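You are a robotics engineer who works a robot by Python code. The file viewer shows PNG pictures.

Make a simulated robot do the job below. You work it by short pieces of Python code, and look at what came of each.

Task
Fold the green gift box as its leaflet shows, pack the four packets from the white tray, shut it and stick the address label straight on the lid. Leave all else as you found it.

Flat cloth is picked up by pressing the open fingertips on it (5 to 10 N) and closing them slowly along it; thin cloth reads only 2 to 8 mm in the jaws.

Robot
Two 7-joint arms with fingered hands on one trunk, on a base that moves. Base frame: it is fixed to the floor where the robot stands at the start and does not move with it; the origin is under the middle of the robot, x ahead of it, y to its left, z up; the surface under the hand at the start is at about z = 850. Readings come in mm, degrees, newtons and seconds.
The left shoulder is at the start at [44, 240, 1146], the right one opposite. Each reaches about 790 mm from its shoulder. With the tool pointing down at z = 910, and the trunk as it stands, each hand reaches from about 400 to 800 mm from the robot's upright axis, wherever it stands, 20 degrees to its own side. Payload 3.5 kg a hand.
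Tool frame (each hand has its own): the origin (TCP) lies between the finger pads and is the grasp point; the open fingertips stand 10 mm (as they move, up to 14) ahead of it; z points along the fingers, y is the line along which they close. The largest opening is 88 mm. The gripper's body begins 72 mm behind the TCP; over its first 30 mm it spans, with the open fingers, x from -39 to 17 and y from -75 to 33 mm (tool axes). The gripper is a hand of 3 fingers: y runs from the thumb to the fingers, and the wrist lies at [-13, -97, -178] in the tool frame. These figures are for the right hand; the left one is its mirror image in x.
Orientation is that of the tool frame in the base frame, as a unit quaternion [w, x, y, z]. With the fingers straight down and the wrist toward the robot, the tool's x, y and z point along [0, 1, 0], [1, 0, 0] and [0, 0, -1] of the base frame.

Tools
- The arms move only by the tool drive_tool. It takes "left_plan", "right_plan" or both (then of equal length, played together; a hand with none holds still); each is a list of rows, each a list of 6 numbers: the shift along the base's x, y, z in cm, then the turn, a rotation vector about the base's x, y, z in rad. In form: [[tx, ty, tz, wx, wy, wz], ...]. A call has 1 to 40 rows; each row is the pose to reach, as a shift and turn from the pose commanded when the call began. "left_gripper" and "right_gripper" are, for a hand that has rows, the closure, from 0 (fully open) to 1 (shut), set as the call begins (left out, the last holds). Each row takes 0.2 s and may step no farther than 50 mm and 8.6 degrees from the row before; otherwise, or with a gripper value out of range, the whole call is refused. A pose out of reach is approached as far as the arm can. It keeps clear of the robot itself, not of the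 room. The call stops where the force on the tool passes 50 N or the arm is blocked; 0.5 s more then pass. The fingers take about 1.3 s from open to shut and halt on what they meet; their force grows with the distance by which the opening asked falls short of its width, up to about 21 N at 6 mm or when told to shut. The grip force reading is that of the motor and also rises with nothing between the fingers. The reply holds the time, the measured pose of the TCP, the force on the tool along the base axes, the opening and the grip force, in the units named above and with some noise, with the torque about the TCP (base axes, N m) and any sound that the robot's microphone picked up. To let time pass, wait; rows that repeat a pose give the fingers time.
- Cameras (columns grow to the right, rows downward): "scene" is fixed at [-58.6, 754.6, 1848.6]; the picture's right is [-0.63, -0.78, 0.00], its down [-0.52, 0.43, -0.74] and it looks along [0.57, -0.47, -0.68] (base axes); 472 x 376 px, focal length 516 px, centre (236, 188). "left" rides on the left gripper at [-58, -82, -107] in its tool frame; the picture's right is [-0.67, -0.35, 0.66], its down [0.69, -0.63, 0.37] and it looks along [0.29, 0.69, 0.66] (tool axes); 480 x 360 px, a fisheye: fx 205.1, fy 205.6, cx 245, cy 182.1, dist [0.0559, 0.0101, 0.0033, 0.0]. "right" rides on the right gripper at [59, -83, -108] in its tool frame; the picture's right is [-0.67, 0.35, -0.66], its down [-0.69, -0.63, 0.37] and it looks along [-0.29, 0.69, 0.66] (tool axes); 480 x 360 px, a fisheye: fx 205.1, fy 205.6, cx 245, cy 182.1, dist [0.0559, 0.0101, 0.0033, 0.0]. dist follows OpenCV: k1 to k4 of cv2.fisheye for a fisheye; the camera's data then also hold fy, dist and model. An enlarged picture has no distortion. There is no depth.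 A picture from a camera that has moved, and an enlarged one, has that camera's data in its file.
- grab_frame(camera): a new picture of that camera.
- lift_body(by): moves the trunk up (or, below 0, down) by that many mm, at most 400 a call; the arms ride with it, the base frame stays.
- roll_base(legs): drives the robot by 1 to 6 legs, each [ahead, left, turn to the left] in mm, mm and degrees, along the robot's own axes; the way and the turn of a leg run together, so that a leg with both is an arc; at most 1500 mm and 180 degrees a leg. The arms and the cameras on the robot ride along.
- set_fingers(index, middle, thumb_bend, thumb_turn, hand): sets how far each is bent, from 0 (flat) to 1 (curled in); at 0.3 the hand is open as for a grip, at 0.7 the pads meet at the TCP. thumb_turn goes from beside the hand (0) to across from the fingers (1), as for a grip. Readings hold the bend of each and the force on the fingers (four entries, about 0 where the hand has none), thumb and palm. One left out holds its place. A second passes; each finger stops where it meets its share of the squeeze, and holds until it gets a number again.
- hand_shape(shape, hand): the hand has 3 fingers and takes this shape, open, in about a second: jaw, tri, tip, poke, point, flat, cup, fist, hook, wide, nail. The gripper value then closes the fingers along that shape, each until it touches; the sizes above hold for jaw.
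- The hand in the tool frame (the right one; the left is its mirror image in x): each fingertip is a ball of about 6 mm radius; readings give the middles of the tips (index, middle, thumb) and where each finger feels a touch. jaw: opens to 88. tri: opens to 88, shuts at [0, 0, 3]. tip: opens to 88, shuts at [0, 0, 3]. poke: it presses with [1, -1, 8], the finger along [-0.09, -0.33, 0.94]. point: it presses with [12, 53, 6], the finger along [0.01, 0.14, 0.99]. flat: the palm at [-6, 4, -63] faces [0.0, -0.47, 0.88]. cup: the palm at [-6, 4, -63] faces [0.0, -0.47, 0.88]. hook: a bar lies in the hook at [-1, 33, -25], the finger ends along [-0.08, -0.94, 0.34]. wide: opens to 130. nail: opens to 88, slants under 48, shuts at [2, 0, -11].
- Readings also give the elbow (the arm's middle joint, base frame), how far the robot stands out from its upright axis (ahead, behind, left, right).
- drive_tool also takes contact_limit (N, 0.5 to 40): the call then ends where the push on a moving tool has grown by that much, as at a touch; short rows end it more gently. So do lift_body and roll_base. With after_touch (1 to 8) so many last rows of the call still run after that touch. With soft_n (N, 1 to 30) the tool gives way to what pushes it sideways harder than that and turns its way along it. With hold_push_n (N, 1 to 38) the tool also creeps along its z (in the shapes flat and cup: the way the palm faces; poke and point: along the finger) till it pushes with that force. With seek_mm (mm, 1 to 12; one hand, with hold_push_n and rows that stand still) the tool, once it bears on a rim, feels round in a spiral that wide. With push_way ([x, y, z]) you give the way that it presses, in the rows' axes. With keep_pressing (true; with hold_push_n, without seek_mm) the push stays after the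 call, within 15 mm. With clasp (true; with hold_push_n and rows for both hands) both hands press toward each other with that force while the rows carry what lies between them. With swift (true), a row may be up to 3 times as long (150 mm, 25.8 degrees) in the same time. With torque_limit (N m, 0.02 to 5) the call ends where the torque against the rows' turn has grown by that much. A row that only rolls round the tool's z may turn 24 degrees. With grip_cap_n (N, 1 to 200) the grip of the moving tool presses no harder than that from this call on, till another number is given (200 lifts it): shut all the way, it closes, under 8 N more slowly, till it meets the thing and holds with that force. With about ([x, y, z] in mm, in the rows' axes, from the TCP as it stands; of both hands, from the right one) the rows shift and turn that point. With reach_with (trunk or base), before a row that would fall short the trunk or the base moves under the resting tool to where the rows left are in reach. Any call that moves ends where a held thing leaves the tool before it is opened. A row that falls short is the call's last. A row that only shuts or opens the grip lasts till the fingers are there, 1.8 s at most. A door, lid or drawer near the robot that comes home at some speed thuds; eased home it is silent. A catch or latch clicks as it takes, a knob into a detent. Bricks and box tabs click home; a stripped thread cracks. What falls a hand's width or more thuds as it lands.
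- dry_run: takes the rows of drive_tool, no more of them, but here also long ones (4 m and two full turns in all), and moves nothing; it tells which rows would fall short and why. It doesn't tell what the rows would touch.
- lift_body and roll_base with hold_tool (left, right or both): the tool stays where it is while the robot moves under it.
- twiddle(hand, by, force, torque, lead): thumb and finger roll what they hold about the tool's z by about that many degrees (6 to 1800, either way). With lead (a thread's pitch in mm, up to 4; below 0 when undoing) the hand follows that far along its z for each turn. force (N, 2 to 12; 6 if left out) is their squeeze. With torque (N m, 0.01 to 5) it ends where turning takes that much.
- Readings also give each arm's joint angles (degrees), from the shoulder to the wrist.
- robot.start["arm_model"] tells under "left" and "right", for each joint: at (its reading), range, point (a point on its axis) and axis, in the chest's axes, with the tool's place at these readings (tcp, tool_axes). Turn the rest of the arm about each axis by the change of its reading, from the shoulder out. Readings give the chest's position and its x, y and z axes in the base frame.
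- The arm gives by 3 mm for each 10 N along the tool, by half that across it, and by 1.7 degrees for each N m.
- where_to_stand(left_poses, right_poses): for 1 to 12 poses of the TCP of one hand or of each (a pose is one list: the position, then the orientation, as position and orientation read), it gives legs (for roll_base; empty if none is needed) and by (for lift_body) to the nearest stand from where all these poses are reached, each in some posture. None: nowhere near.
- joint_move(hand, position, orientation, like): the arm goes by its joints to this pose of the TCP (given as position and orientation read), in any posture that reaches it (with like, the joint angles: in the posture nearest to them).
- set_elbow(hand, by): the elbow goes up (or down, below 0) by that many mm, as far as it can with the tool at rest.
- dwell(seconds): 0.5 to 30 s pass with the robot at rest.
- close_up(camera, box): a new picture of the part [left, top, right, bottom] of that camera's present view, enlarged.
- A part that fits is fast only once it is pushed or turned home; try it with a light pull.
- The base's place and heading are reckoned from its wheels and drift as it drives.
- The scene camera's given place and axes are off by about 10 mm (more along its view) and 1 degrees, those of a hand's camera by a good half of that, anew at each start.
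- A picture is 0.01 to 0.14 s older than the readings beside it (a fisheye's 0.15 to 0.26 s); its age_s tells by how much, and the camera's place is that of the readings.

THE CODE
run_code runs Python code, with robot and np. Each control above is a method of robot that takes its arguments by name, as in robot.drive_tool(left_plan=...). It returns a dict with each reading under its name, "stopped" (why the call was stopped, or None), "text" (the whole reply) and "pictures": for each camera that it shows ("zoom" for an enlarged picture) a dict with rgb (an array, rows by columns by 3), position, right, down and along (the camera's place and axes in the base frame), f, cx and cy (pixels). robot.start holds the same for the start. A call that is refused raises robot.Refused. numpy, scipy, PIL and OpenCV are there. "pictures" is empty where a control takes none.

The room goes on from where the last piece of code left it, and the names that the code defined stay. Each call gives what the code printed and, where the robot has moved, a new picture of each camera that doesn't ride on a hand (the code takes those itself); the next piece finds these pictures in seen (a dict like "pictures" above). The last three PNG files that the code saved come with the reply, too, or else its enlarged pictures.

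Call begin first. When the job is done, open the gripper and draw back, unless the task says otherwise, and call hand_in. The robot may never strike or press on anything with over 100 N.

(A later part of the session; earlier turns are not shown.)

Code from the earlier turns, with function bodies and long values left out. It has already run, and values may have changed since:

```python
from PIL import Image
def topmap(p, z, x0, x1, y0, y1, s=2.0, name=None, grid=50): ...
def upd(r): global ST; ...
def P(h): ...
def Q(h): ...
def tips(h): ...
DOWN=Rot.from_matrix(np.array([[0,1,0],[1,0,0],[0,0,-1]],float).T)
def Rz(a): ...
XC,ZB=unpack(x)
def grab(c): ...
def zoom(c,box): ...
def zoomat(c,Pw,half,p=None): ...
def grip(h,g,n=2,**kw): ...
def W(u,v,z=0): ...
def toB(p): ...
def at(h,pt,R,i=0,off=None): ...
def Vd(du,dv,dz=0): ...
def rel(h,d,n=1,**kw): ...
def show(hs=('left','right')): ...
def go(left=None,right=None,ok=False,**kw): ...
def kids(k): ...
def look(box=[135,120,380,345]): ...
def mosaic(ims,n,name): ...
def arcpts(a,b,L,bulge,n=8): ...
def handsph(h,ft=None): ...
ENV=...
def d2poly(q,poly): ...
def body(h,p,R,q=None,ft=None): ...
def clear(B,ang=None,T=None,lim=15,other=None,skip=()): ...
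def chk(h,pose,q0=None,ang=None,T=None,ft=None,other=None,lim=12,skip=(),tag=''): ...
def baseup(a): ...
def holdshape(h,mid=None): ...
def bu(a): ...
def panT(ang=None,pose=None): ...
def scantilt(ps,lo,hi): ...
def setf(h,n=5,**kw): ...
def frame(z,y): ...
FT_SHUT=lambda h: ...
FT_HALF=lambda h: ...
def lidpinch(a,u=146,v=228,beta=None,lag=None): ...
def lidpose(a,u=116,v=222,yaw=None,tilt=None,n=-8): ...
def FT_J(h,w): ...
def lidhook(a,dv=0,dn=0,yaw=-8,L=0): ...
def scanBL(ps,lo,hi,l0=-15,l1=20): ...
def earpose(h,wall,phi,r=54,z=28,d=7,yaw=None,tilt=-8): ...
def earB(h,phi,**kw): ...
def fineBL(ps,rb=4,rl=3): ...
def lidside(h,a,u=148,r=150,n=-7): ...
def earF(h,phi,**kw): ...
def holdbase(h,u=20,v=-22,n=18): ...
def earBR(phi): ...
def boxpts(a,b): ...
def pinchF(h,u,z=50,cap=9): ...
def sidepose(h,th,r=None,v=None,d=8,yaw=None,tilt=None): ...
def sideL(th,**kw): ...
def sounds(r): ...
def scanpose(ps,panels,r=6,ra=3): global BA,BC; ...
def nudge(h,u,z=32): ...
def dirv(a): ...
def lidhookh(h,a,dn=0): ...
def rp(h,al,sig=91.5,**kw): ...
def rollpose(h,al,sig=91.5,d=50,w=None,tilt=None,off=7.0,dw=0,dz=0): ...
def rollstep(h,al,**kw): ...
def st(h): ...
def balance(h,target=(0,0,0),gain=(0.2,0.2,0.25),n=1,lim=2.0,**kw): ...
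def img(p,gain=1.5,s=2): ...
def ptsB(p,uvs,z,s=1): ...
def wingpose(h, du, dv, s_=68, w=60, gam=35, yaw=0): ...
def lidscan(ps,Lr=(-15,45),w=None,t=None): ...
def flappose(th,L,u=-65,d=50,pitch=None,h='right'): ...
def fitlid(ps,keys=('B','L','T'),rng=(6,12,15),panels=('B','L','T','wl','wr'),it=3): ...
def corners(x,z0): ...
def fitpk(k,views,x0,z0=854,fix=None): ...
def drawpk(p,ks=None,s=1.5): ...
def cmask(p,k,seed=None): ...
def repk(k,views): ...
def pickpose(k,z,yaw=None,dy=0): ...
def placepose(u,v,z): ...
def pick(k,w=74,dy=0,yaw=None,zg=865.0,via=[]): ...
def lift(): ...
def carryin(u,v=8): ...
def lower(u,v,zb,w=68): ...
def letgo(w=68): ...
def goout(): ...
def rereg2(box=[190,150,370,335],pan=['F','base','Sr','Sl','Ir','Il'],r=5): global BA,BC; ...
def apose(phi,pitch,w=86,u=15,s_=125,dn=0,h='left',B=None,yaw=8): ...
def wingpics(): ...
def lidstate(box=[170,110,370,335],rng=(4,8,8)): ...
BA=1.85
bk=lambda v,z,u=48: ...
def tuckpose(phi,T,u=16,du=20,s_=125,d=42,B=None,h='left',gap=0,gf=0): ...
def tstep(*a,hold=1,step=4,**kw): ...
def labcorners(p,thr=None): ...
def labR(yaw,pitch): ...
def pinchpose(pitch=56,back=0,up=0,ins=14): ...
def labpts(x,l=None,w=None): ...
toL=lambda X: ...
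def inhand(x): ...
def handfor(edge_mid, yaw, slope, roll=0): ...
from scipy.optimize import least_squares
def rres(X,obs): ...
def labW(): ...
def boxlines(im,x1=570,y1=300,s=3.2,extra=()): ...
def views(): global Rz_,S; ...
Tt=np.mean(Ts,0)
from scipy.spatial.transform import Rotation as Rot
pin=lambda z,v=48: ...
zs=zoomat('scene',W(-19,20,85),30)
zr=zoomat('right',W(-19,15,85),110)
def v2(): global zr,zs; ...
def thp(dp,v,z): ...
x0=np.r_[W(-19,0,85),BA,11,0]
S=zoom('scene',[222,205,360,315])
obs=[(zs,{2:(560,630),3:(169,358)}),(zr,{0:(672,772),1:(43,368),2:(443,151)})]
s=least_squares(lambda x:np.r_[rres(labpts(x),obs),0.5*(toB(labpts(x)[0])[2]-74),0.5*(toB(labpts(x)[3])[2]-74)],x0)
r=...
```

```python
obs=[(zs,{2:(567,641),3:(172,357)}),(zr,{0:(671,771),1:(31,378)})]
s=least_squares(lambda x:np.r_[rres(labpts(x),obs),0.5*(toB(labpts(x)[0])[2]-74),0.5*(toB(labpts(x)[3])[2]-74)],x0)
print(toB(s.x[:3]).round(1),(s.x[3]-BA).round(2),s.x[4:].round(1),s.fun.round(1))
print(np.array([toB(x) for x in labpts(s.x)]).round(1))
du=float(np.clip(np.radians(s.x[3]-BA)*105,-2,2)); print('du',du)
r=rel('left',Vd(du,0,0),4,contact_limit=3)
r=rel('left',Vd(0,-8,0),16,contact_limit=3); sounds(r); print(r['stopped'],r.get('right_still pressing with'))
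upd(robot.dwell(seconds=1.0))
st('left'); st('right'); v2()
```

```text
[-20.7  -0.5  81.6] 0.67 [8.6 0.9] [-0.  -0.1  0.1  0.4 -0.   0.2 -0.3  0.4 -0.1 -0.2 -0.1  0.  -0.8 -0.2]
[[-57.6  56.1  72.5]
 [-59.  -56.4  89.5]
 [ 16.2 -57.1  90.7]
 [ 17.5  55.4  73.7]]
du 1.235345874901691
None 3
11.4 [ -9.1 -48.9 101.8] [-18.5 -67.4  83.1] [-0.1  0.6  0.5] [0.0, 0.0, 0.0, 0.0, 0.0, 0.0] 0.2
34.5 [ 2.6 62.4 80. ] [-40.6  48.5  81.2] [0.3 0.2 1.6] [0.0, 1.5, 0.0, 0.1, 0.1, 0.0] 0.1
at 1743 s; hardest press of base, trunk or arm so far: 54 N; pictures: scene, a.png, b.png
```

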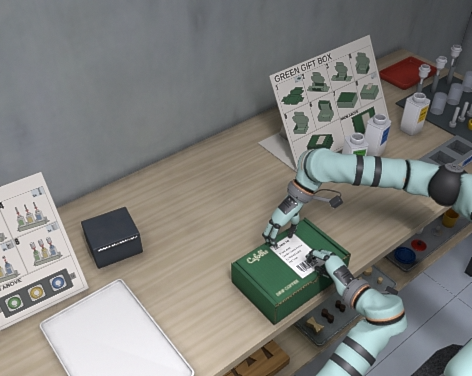

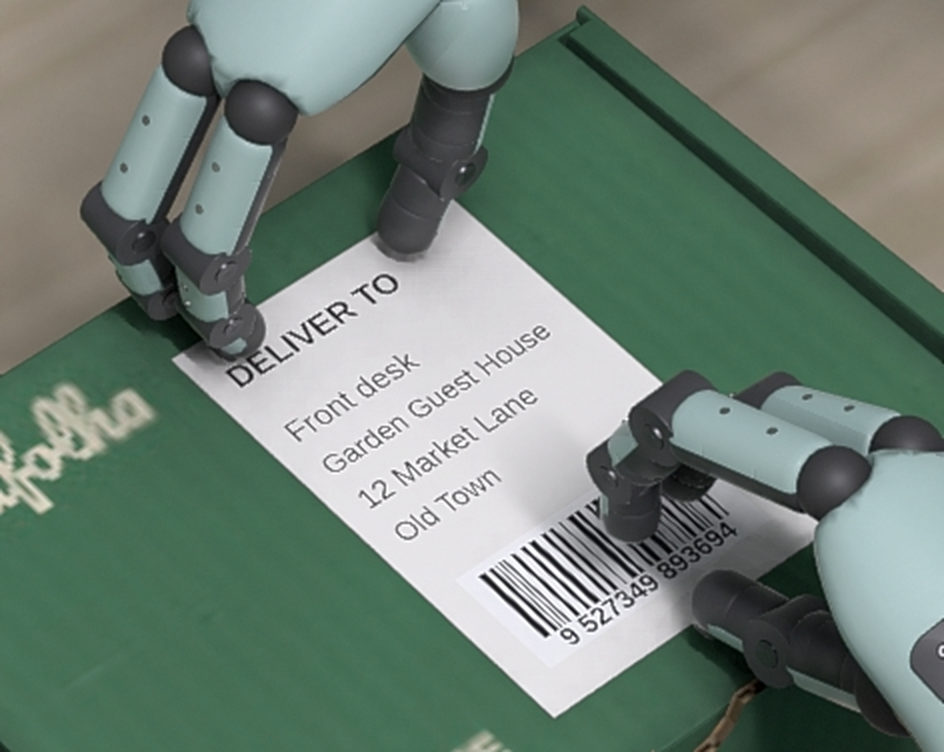

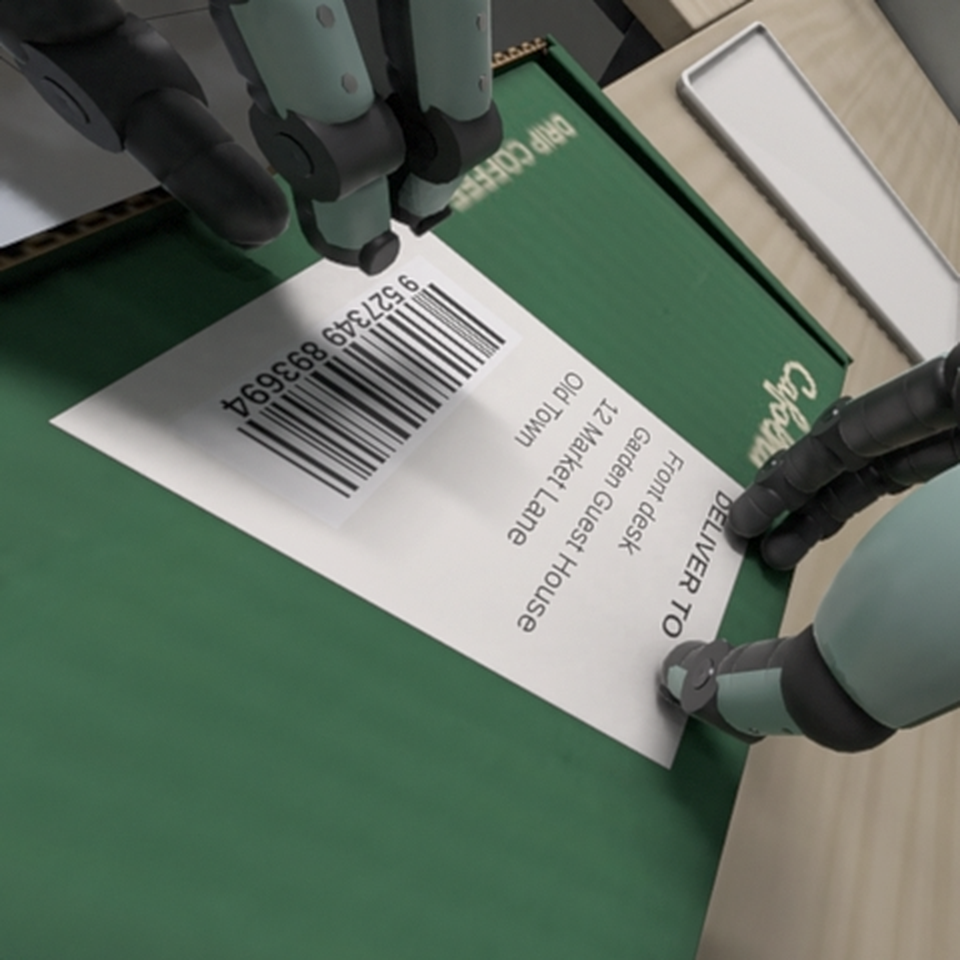

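```python
r=rel('left',Vd(0,-10,25),5,contact_limit=3); print(r['stopped'])
r=rel('left',Vd(40,-60,60),5); 
r=rel('right',(0,0,25),5); sounds(r)
r=go(right=[(W(-110,40,190),Rz(BA+85)*DOWN)],step=20,astep=4)
upd(robot.dwell(seconds=0.5)); views()
zs=zoomat('scene',W(-19,0,72),32); img(zs,1.2,2).save('c.png')
```

```text
None
right p [ 506.9   54.8 1043.6] tip [-86.7  37.3 186.1] F [ 0.9  0.9 -0.3] w 32.7 ff [0.0, 0.0, 0.0, 0.0, 0.0, 0.0] j [86, 48, -55, 71, 136, -91, -17] elb [276, -200, 1164]
at 1749 s; hardest press of base, trunk or arm so far: 54 N; pictures: scene, a.png, b.png, c.png
```

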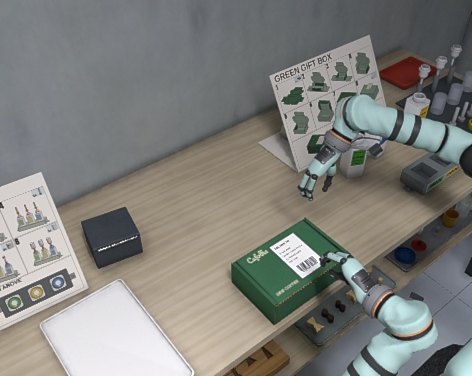

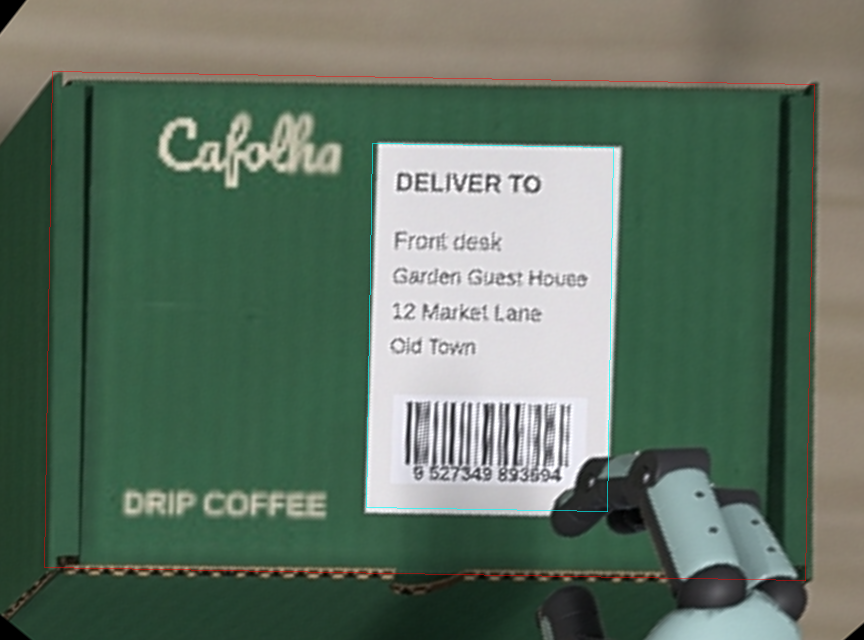

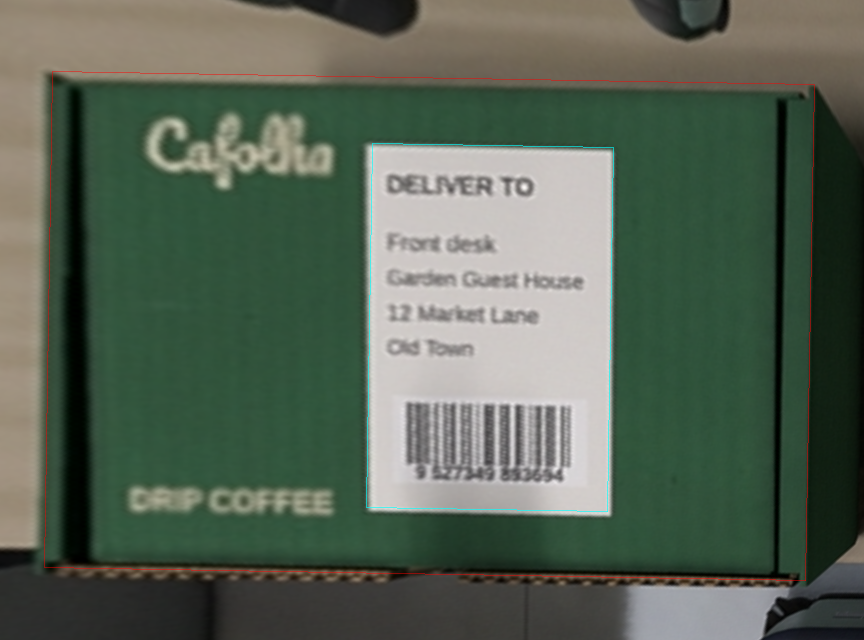

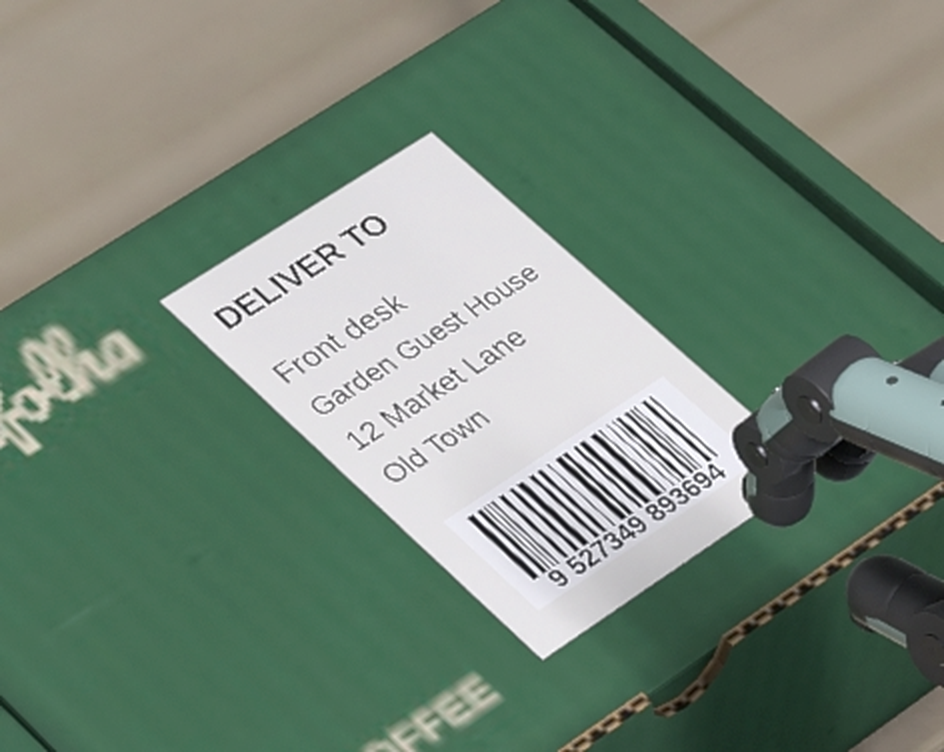

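```python
plA=(W(110,-130,230),labR(-5,45))
q,BL=chk('left',plA,ft=FT_J('left',20),lim=40)
r=go(left=[plA],step=20,astep=4)
grip('right',1-3/88,n=3)
upd(robot.dwell(seconds=0.5)); Tt=Q('right').inv().apply(np.array(tips('right'))-P('right')); print(Tt.round(1))
Rq=Rot.from_rotvec(np.radians(-2)*Vd(1,0,0))*Rz(BA+85)*DOWN; offc=Tt.mean(0)
print(Rq.apply(Tt-offc).round(1))
pp_=lambda u,v,z: at('right',W(u,v,z),Rq,off=offc)
for u,v in[(-19,0),(5,-42),(-43,-42),(5,42)]: chk('right',pp_(u,v,80),ft=Tt,other=BL,lim=40,skip=('L','T','B','F','base','Il','Ir','Sr','Sl','Rr','Rl'))
def dab(u,v,n=8,k=8):
    go(right=[pp_(u,v,92)],step=20,astep=4,quiet=True)
    r=rel('right',(0,0,-20),10,contact_limit=2)
    assert r['stopped'], 'no touch'
    r=upd(robot.drive_tool(right_plan=[[0]*6]*k,hold_push_n=n,push_way=[0,0,-1.])); sounds(r)
    print((u,v),toB(np.mean(tips('right'),0)).round(1),r['right_force'],r['right_finger forces'],r['stopped'])
    rel('right',(0,0,14),3)
go(right=[pp_(-19,0,130)],step=20,astep=4)
dab(-19,0)
v2()
```

```text
left [19, -20, -29, 141, -20, -90, 28] e102 elb [48, 277, 877] 
   > left hand out of reach, approached as far as the arm can: row 2 (row 2: joint 4 at its end (1 is at the shoulder); short by 15.0 mm and 1.0 degrees)
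left p [ 332.9  205.4 1037.8] tip [  31.5 -118.5  197. ] F [-0.4 -0.1 -0.2] w 11.3 ff [0.0, 0.0, 0.0, 0.0, 0.1, 0.1] j [25, 4, -47, 144, -12, -107, 66] elb [89, 387, 860]
Traceback (most recent call last):
  File "code234", line 3, in <module>
    r=go(left=[plA],step=20,astep=4)
  File "code44", line 16, in go
    if 'out of reach' in r['text'] or (r['stopped'] and 'contact_limit' not in kw): raise Short(r['stopped'] or 'out of reach')
                                                                                    ^^^^^^^^^^^^^^^^^^^^^^^^^^^^^^^^^^^^^^^^^^^
Short: out of reach
at 1750 s; hardest press of base, trunk or arm so far: 54 N; pictures: scene
```

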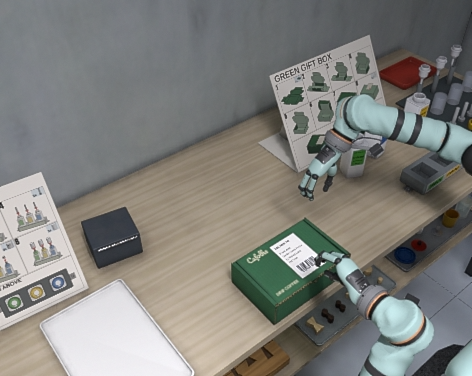

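```python
w1=(np.array([400,230,1075.]),labR(-3,55)); w2=(np.array([470,330,1090.]),labR(0,50))
q,B=chk('left',w1,ft=FT_J('left',20),lim=60); q,BL=chk('left',w2,q0=q,ft=FT_J('left',20),lim=60)
go(left=[w1,w2],step=20,astep=4,dry=True); print(ENV)
```

```text
left [33, 14, -35, 139, -6, -94, 65] e0 elb [136, 437, 886] 
 left [35, 24, -14, 133, 16, -89, 59] e0 elb [157, 494, 915] forearm/sidetable:51
every row is in reach
left fingertips at the last pose, as now bent (base frame): [[488.0, 326.0, 1104.0], [487.0, 341.0, 1105.0], [470.0, 331.0, 1086.0]]
{'table': ((381, -1200, 800), (1050, 1200, 851.5)), 'bottle1': ((598, -285, 850), (675, -205, 995)), 'bottle2': ((605, -410, 850), (690, -330, 995)), 'caddy': ((440, -600, 850), (540, -305, 910)), 'leaflet': ((738, -460, 850), (900, -128, 1090)), 'dispenser': ((755, 380, 850), (900, 512, 925)), 'soapleaf': ((755, 555, 850), (920, 900, 1090)), 'tray': ((405, 487, 850), (722, 700, 864)), 'wall': ((1050, -1200, 0), (1100, 1200, 2000)), 'sidetable': ((-900, 590, 800), (385, 1400, 868)), 'filters': ((-900, 990, 850), (385, 1400, 1250))}
at 1750 s; hardest press of base, trunk or arm so far: 54 N; pictures: scene
```

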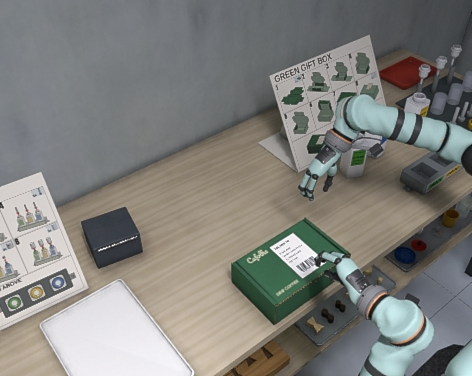

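```python
r=go(left=[w1],step=20,astep=4,contact_limit=8)
w2=(np.array([470,315,1105.]),labR(0,50))
r=go(left=[w2],step=20,astep=4,contact_limit=8); print(r['stopped'])
q,BL=chk('left',(P('left'),Q('left')),ft=FT_J('left',20),lim=60)
grip('right',1-3/88,n=3)
upd(robot.dwell(seconds=0.5)); Tt=Q('right').inv().apply(np.array(tips('right'))-P('right')); print(Tt.round(1))
Rq=Rot.from_rotvec(np.radians(-2)*Vd(1,0,0))*Rz(BA+85)*DOWN; offc=Tt.mean(0)
print(Rq.apply(Tt-offc).round(1))
pp_=lambda u,v,z: at('right',W(u,v,z),Rq,off=offc)
for u,v in[(-19,0),(5,-42),(-43,-42),(5,42)]: chk('right',pp_(u,v,80),ft=Tt,other=BL,lim=40,skip=('L','T','B','F','base','Il','Ir','Sr','Sl','Rr','Rl'))
def dab(u,v,n=8,k=8):
    go(right=[pp_(u,v,92)],step=20,astep=4,quiet=True)
    r=rel('right',(0,0,-20),10,contact_limit=2)
    assert r['stopped'], 'no touch'
    r=upd(robot.drive_tool(right_plan=[[0]*6]*k,hold_push_n=n,push_way=[0,0,-1.])); sounds(r)
    print((u,v),toB(np.mean(tips('right'),0)).round(1),r['right_force'],r['right_finger forces'],r['stopped'])
    rel('right',(0,0,14),3)
go(right=[pp_(-19,0,130)],step=20,astep=4)
dab(-19,0)
v2()
```

```text
left p [ 402.9  229.9 1075.8] tip [ 56.8 -50.9 237.2] F [-0.3 -0.2 -0.7] w 11.3 ff [0.0, 0.0, 0.0, 0.0, 0.1, 0.0] j [34, 14, -36, 139, -6, -96, 66] elb [142, 436, 890]
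left p [ 470.   315.1 1103.4] tip [143.8  16.  263.5] F [ 0.4 -0.1 -0.4] w 11.3 ff [0.0, 0.0, 0.1, 0.0, 0.1, 0.1] j [39, 22, -15, 134, 17, -94, 60] elb [176, 482, 918]
None
 left [39, 23, -15, 133, 16, -93, 61] e0 elb [173, 482, 920] 
[[  4.9   8.2   2.8]
 [-10.1   8.3   3.8]
 [ -0.3  -9.1   2.1]]
[[ -6.1   6.4  -0.1]
 [  8.9   4.9  -0.6]
 [ -2.8 -11.3   0.7]]
 right [79, 39, -62, 82, 115, -70, -13] e0 elb [281, -176, 1105] 
 right [80, 40, -65, 92, 109, -66, -3] e0 elb [280, -179, 1108] 
 right [76, 47, -62, 96, 112, -68, -7] e0 elb [263, -217, 1106] thumb/wr:39
 right [83, 30, -61, 65, 119, -73, -21] e0 elb [294, -125, 1106] 
right p [465.8 145.2 987.2] tip [-12.1  -6.  130.9] F [-0.4  1.1 -1. ] w 4.2 ff [0.1, 0.0, 0.0, 0.0, 0.0, 0.0] j [84, 42, -60, 84, 120, -75, -9] elb [283, -180, 1134]
(-19, 0) [-19.6  -0.6  78.7] [-2.1, -2.0, 7.8] [0.0, 0.5, 0.0, 0.1, 7.7, 0.0] None
at 1768 s; hardest press of base, trunk or arm so far: 54 N; pictures: scene, a.png, b.png
```

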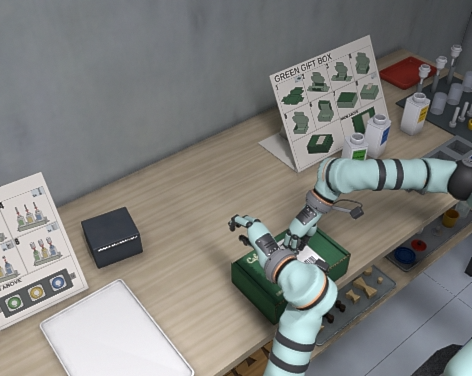

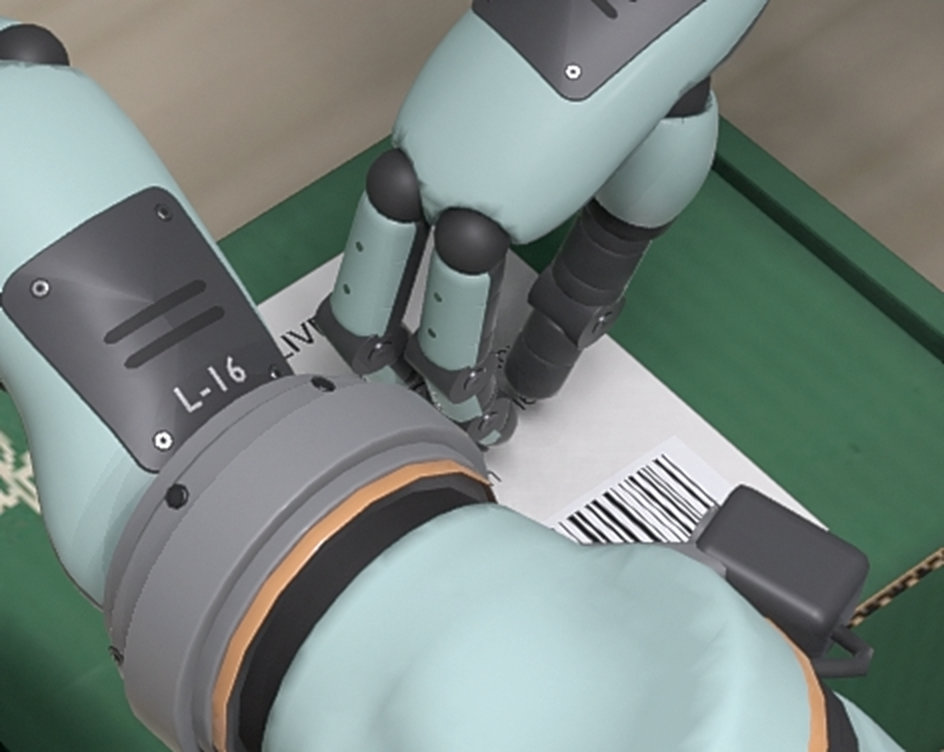

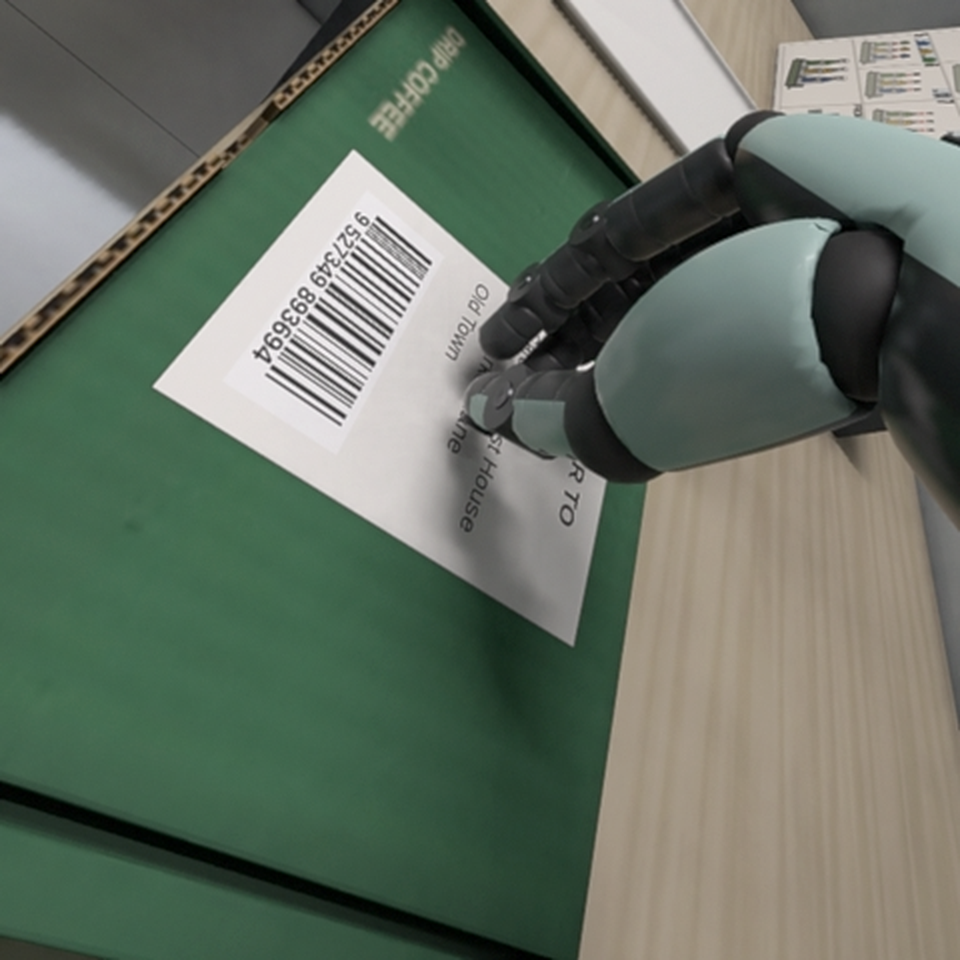

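```python
Rq=Rot.from_rotvec(np.radians(-2)*Vd(0,1,0))*Rq; print(Rq.apply(Tt-offc).round(1))
for u,v in[(-17,40),(5,40),(-38,40),(-38,0),(5,0),(5,-43),(-17,-43),(-38,-43)]: dab(u,v)
r=go(right=[(W(-110,40,190),Rz(BA+85)*DOWN)],step=20,astep=4)
upd(robot.dwell(seconds=0.5)); views()
```

```text
[[ -6.1   6.4  -0.3]
 [  8.9   4.9  -0.8]
 [ -2.8 -11.3   1.1]]
(-17, 40) [-17.5  41.2  79.4] [0.5, 0.8, 7.0] [7.6, 0.0, 0.1, 0.0, 0.4, 0.0] None
(5, 40) [ 5.7 40.8 77.9] [1.4, 0.5, 7.5] [7.2, 0.1, 0.0, 0.0, 0.5, 0.1] None
(-38, 40) [-37.1  38.   79.7] [-0.5, 0.1, 8.2] [7.9, 0.1, 0.0, 0.0, 0.0, 0.0] None
(-38, 0) [-38.7   0.2  77.5] [0.2, -0.9, 8.4] [6.3, 2.6, 0.1, 0.0, 0.1, 0.0] None
(5, 0) [ 5.2 -0.8 78.7] [-0.9, 1.0, 9.4] [9.3, 0.0, 0.0, 0.1, 0.0, 0.1] None
(5, -43) [  5.9 -42.   76.6] [0.1, -0.2, 6.7] [5.6, 1.6, 0.1, 0.0, 0.0, 0.0] None
(-17, -43) [-18.1 -42.4  76.4] [0.8, 1.1, 8.0] [7.0, 0.1, 0.0, 0.0, 1.4, 0.1] None
(-38, -43) [-37.5 -43.9  76.3] [1.7, 1.3, 9.5] [8.4, 0.2, 0.0, 0.0, 0.0, 0.0] None
right p [ 506.4   54.1 1044.2] tip [-103.1   36.9  188.8] F [ 0.8 -0.3 -0.5] w 2.7 ff [0.1, 0.0, 0.0, 0.1, 0.0, 0.1] j [86, 47, -53, 71, 136, -92, -17] elb [274, -201, 1157]
at 1820 s; hardest press of base, trunk or arm so far: 54 N; pictures: scene, a.png, b.png
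```

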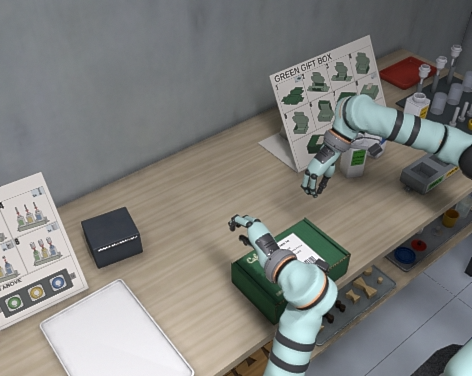

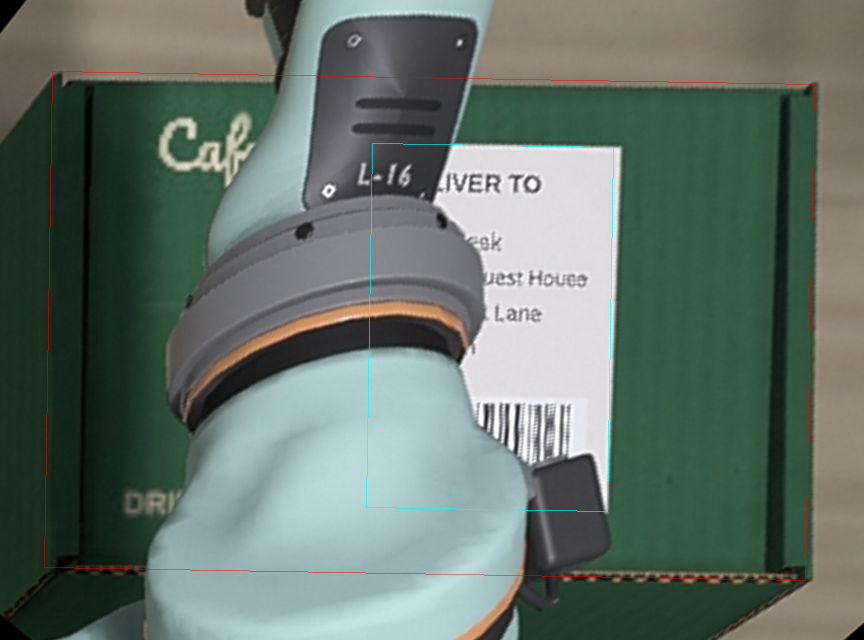

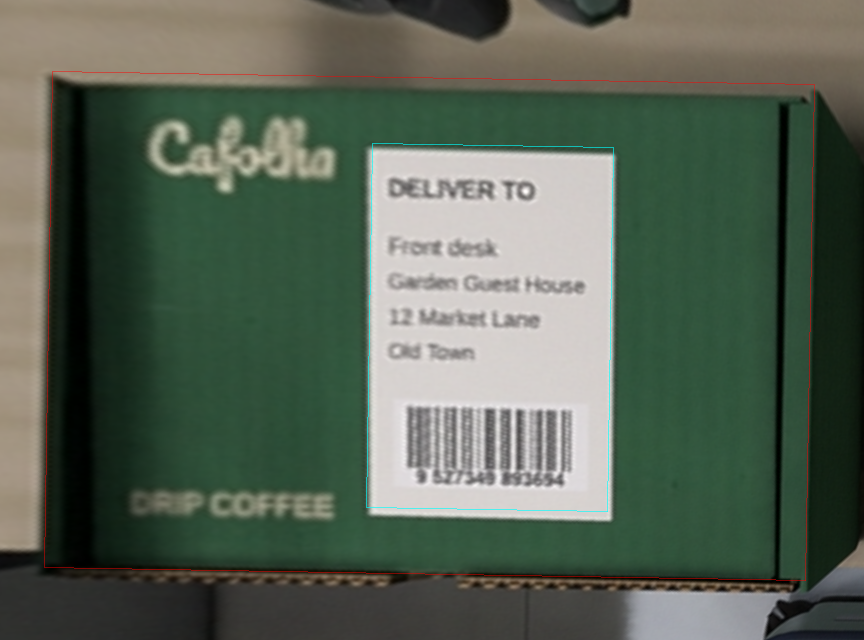

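```python
def farcorner():
    z=zoom('scene',[280,212,340,260]); return z
z0=farcorner()
def down(u,v):
    go(right=[pp_(u,v,92)],step=20,astep=4,quiet=True)
    r=rel('right',(0,0,-20),10,contact_limit=2); assert r['stopped']
go(right=[pp_(-19,-10,130)],step=20,astep=4,quiet=True)
down(-19,-10)
r=upd(robot.drive_tool(right_plan=[[0]*6]*4,hold_push_n=5,push_way=[0,0,-1.]))
print(toB(np.mean(tips('right'),0)).round(1),r['right_force'])
r=rel('right',Vd(0,6,0),6,hold_push_n=5,push_way=[0,0,-1.]); sounds(r)
print(toB(np.mean(tips('right'),0)).round(1),r['right_force'],r['right_finger forces'],r['stopped'])
rel('right',(0,0,14),3)
r=go(right=[(W(-110,40,190),Rz(BA+85)*DOWN)],step=20,astep=4)
upd(robot.dwell(seconds=0.5)); z1=farcorner()
d=np.abs(z0['rgb'].astype(int)-z1['rgb'].astype(int)).max(2)
mosaic([img(z0,1,1),img(z1,1,1),Image.fromarray(np.clip(d*4,0,255).astype(np.uint8)).convert('RGB')],3,'m.png')
```

```text
[-19.5 -10.1  78.1] [1.9, 0.7, 5.7]
[-21.2  -5.8  76.8] [-1.9, -0.2, 4.8] [5.2, 0.0, 0.0, 0.0, 0.0, 0.0] None
right p [ 505.6   54.9 1043.1] tip [-101.5   35.4  187.1] F [ 1.   0.4 -1.2] w 3.4 ff [0.0, 0.0, 0.1, 0.1, 0.1, 0.0] j [85, 47, -52, 72, 135, -92, -16] elb [272, -197, 1153]
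at 1831 s; hardest press of base, trunk or arm so far: 54 N; pictures: scene, m.png
```

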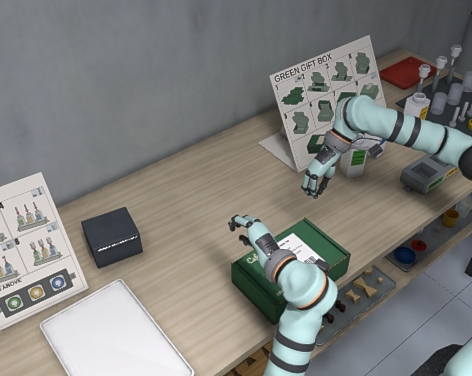

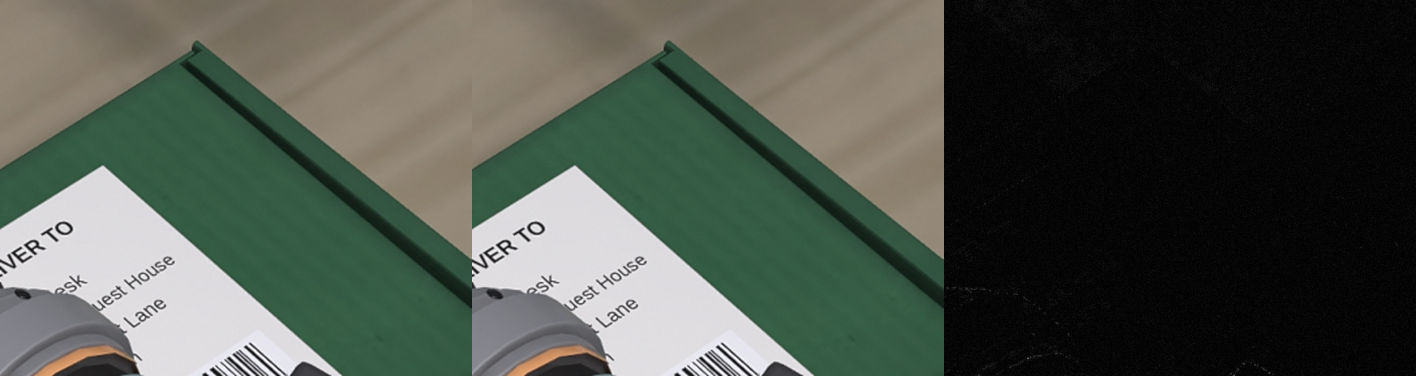

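```python
go(right=[pp_(-22,-42,125)],step=20,astep=4,quiet=True)
for u in(-24,3,-42):
    down(u,-42)
    r=upd(robot.drive_tool(right_plan=[[0]*6]*4,hold_push_n=7,push_way=[0,0,-1.]))
    r=rel('right',Vd(0,84,2.5),21,hold_push_n=7,push_way=[0,0,-1.]); sounds(r)
    print(u,toB(np.mean(tips('right'),0)).round(1),r['right_force'],r['right_finger forces'],r['stopped'])
    rel('right',(0,0,16),3)
r=go(right=[(W(-110,40,190),Rz(BA+85)*DOWN)],step=20,astep=4)
upd(robot.dwell(seconds=0.5)); z1=farcorner()
d=np.abs(z0['rgb'].astype(int)-z1['rgb'].astype(int)).max(2)
views()
mosaic([img(z0,1,1),img(z1,1,1),Image.fromarray(np.clip(d*4,0,255).astype(np.uint8)).convert('RGB')],3,'m.png')
```

```text
-24 [-23.6  40.4  79.1] [-2.6, 0.2, 6.3] [6.2, 0.1, 0.0, 0.1, 0.7, 0.0] None
3 [ 3.2 40.1 79.5] [-2.9, -0.7, 7.8] [6.9, 0.1, 0.0, 0.1, 0.0, 0.1] None
-42 [-43.6  42.   79.9] [-1.5, -0.8, 8.0] [7.7, 0.1, 0.0, 0.0, 0.1, 0.1] None
right p [ 504.8   54.4 1043. ] tip [-102.2   34.1  185.4] F [-0.8 -0.6  0.5] w 2.7 ff [0.0, 0.0, 0.0, 0.0, 0.0, 0.0] j [84, 46, -50, 72, 134, -94, -14] elb [272, -199, 1151]
at 1867 s; hardest press of base, trunk or arm so far: 54 N; pictures: scene, a.png, b.png, m.png
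```

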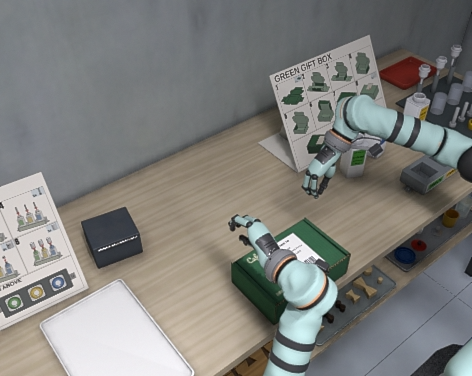

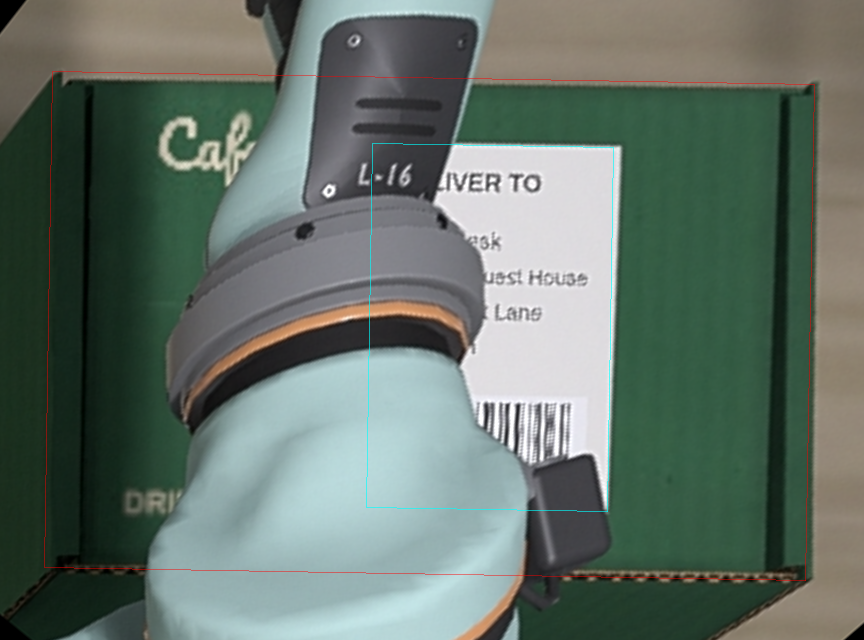

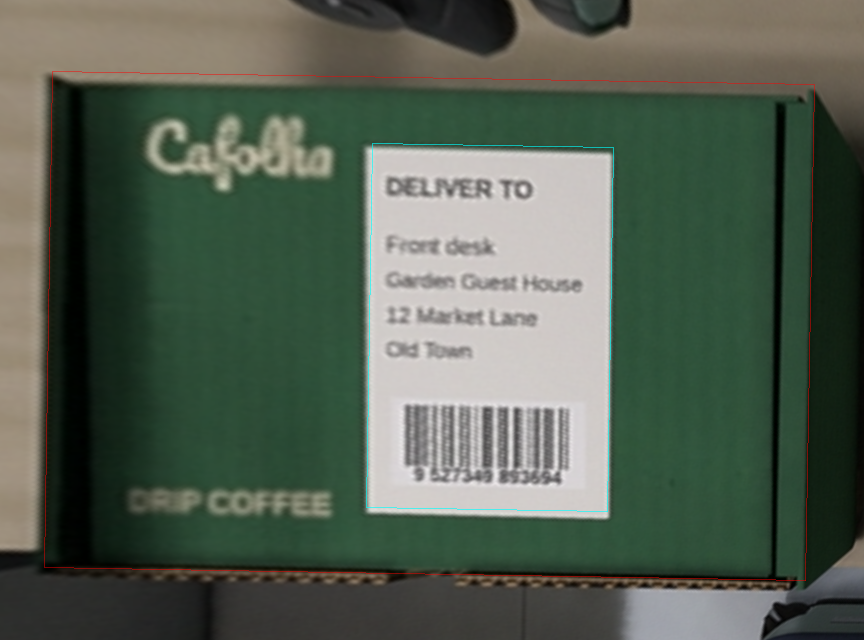

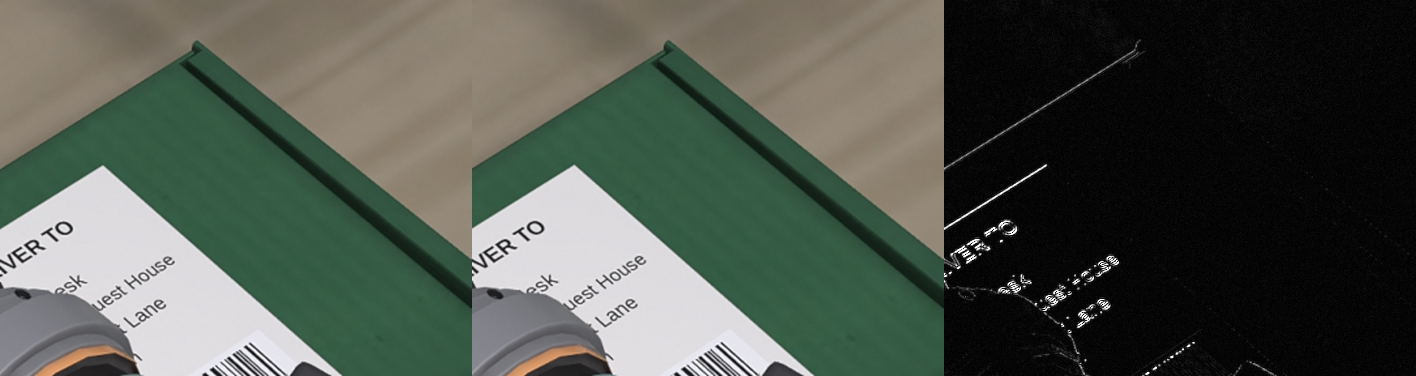

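```python
grip('left',0,n=2); grip('right',0,n=2)
r=upd(robot.set_elbow(hand='left',by=150)); show('left')
w3=(np.array([480,450,1150.]),labR(5,45))
q,B=chk('left',w3,ft=FT_J('left',88),lim=80)
pr=(np.array([420,-90,1100.]),Rz(60)*DOWN)
chk('right',pr,ft=FT_J('right',88),lim=80)
r=go(left=[w3],right=[pr],step=20,astep=4,dry=True)
```

```text
left p [ 468.8  315.2 1104.6] tip [144.9  31.3 285.9] F [-0.1  0.7  0. ] w 81.3 ff [0.1, 0.0, 0.0, 0.1, 0.0, 0.0] j [58, 56, -43, 135, 28, -102, 104] elb [206, 597, 1066]
 left [51, 83, -28, 131, 43, -79, 98] e0 elb [120, 674, 1152] 
 right [74, 81, -43, 102, 136, -85, 4] e0 elb [155, -334, 1193] 
every row is in reach
left fingertips at the last pose, as now bent (base frame): [[516.0, 449.0, 1183.0], [517.0, 463.0, 1184.0], [445.0, 448.0, 1114.0]]
right fingertips at the last pose, as now bent (base frame): [[442.0, -45.0, 1098.0], [454.0, -52.0, 1097.0], [396.0, -134.0, 1099.0]]
at 1879 s; hardest press of base, trunk or arm so far: 54 N; pictures: scene
```

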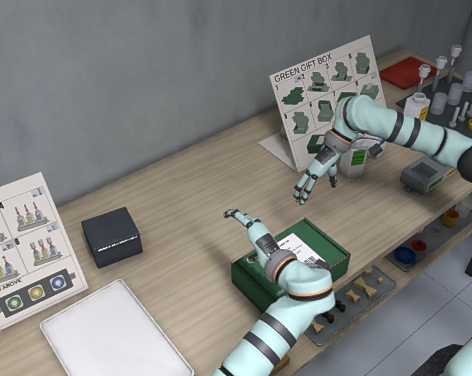

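```python
r=go(left=[w3],right=[pr],step=20,astep=4,contact_limit=10); print(r['stopped'])
upd(robot.dwell(seconds=5))
s1=grab('scene'); s0=robot.start['pictures']['scene']
mosaic([img(s0,1.1,1.6),img(s1,1.1,1.6)],2,'a.png')
zb=zoom('scene',[222,205,360,325]); zl_=zoom('scene',[262,30,402,180])
mosaic([img(zb,1.2,1.6),img(zl_,1.2,1.6)],2,'b.png')
zr=zoomat('right',W(0,0,40),85); img(zr,1.3,2).save('c.png')
```

```text
left p [ 481.   449.4 1151.4] tip [282.5  44.4 329.5] F [-0.  -0.3  0.4] w 81.3 ff [0.0, 0.0, 0.1, 0.0, 0.1, 0.1] j [52, 84, -29, 131, 43, -79, 99] elb [115, 676, 1158]
right p [ 421.2  -91.  1100. ] tip [-212.6  -23.8  244.6] F [-1.7 -0.3  0. ] w 81.3 ff [0.0, 0.0, 0.0, 0.0, 0.0, 0.0] j [73, 81, -42, 102, 136, -85, 4] elb [150, -335, 1194]
None
at 1894 s; hardest press of base, trunk or arm so far: 54 N; pictures: scene, a.png, b.png, c.png
```

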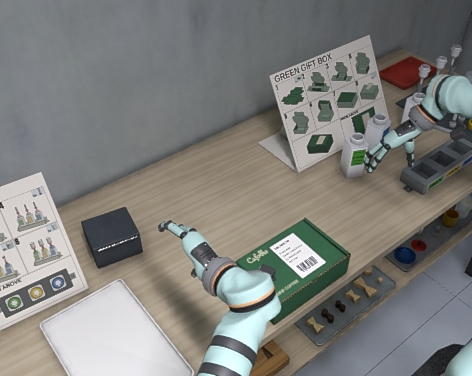

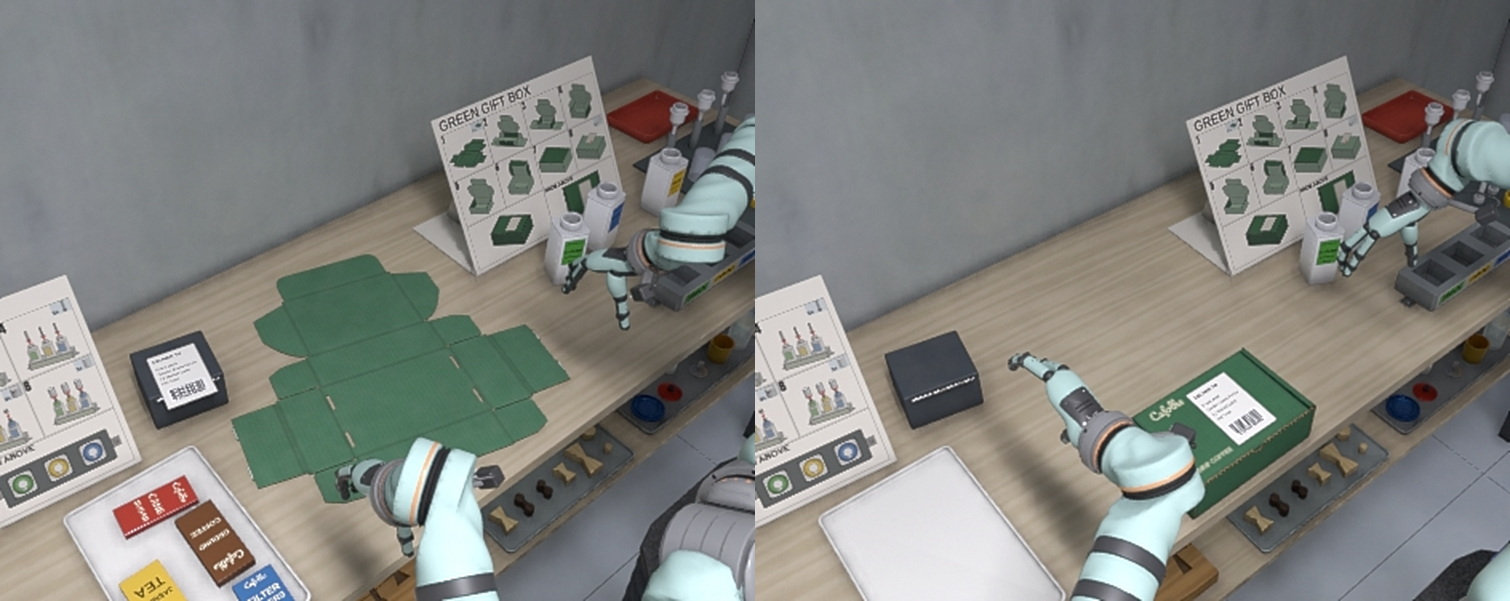

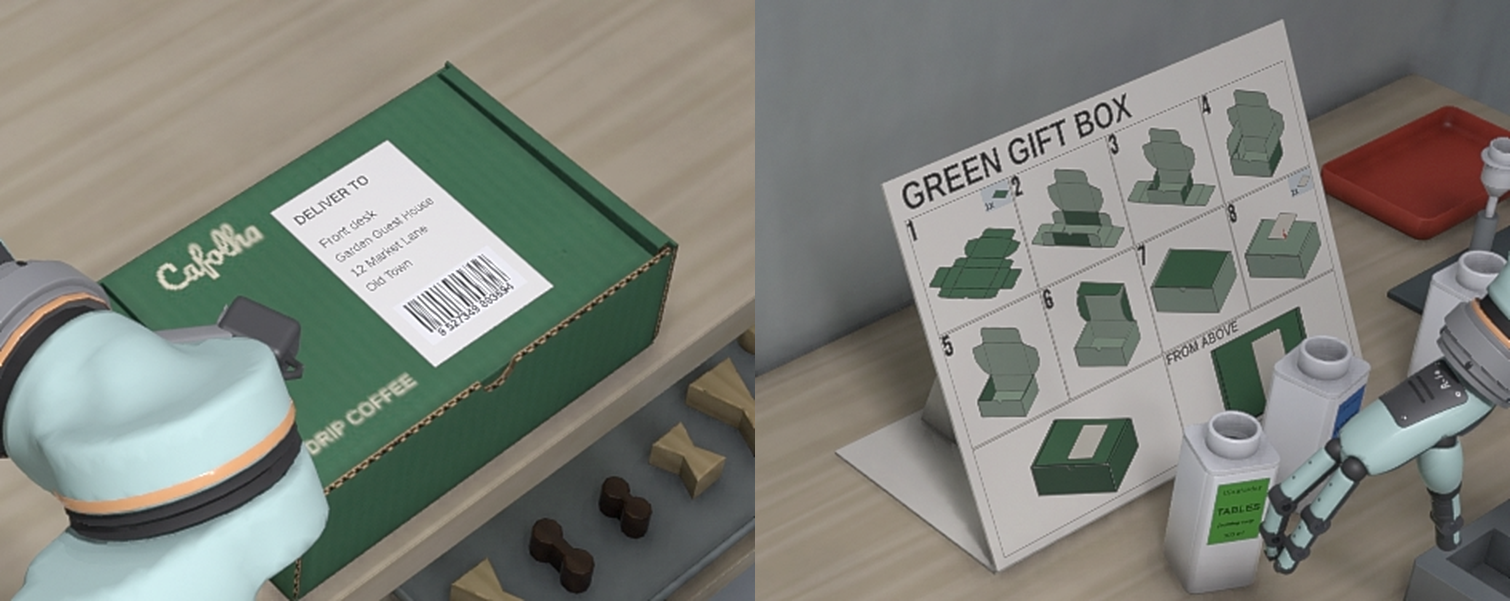

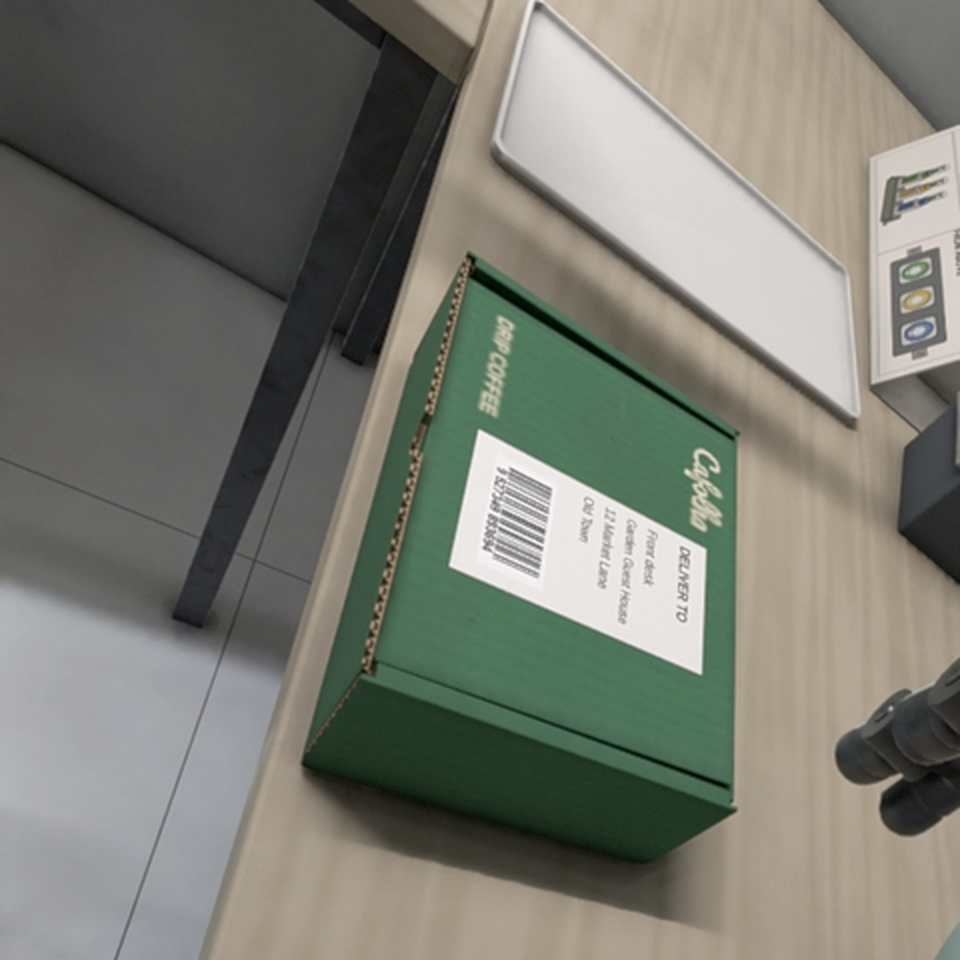

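Request:
hand_in()

```text
Handed in.
```

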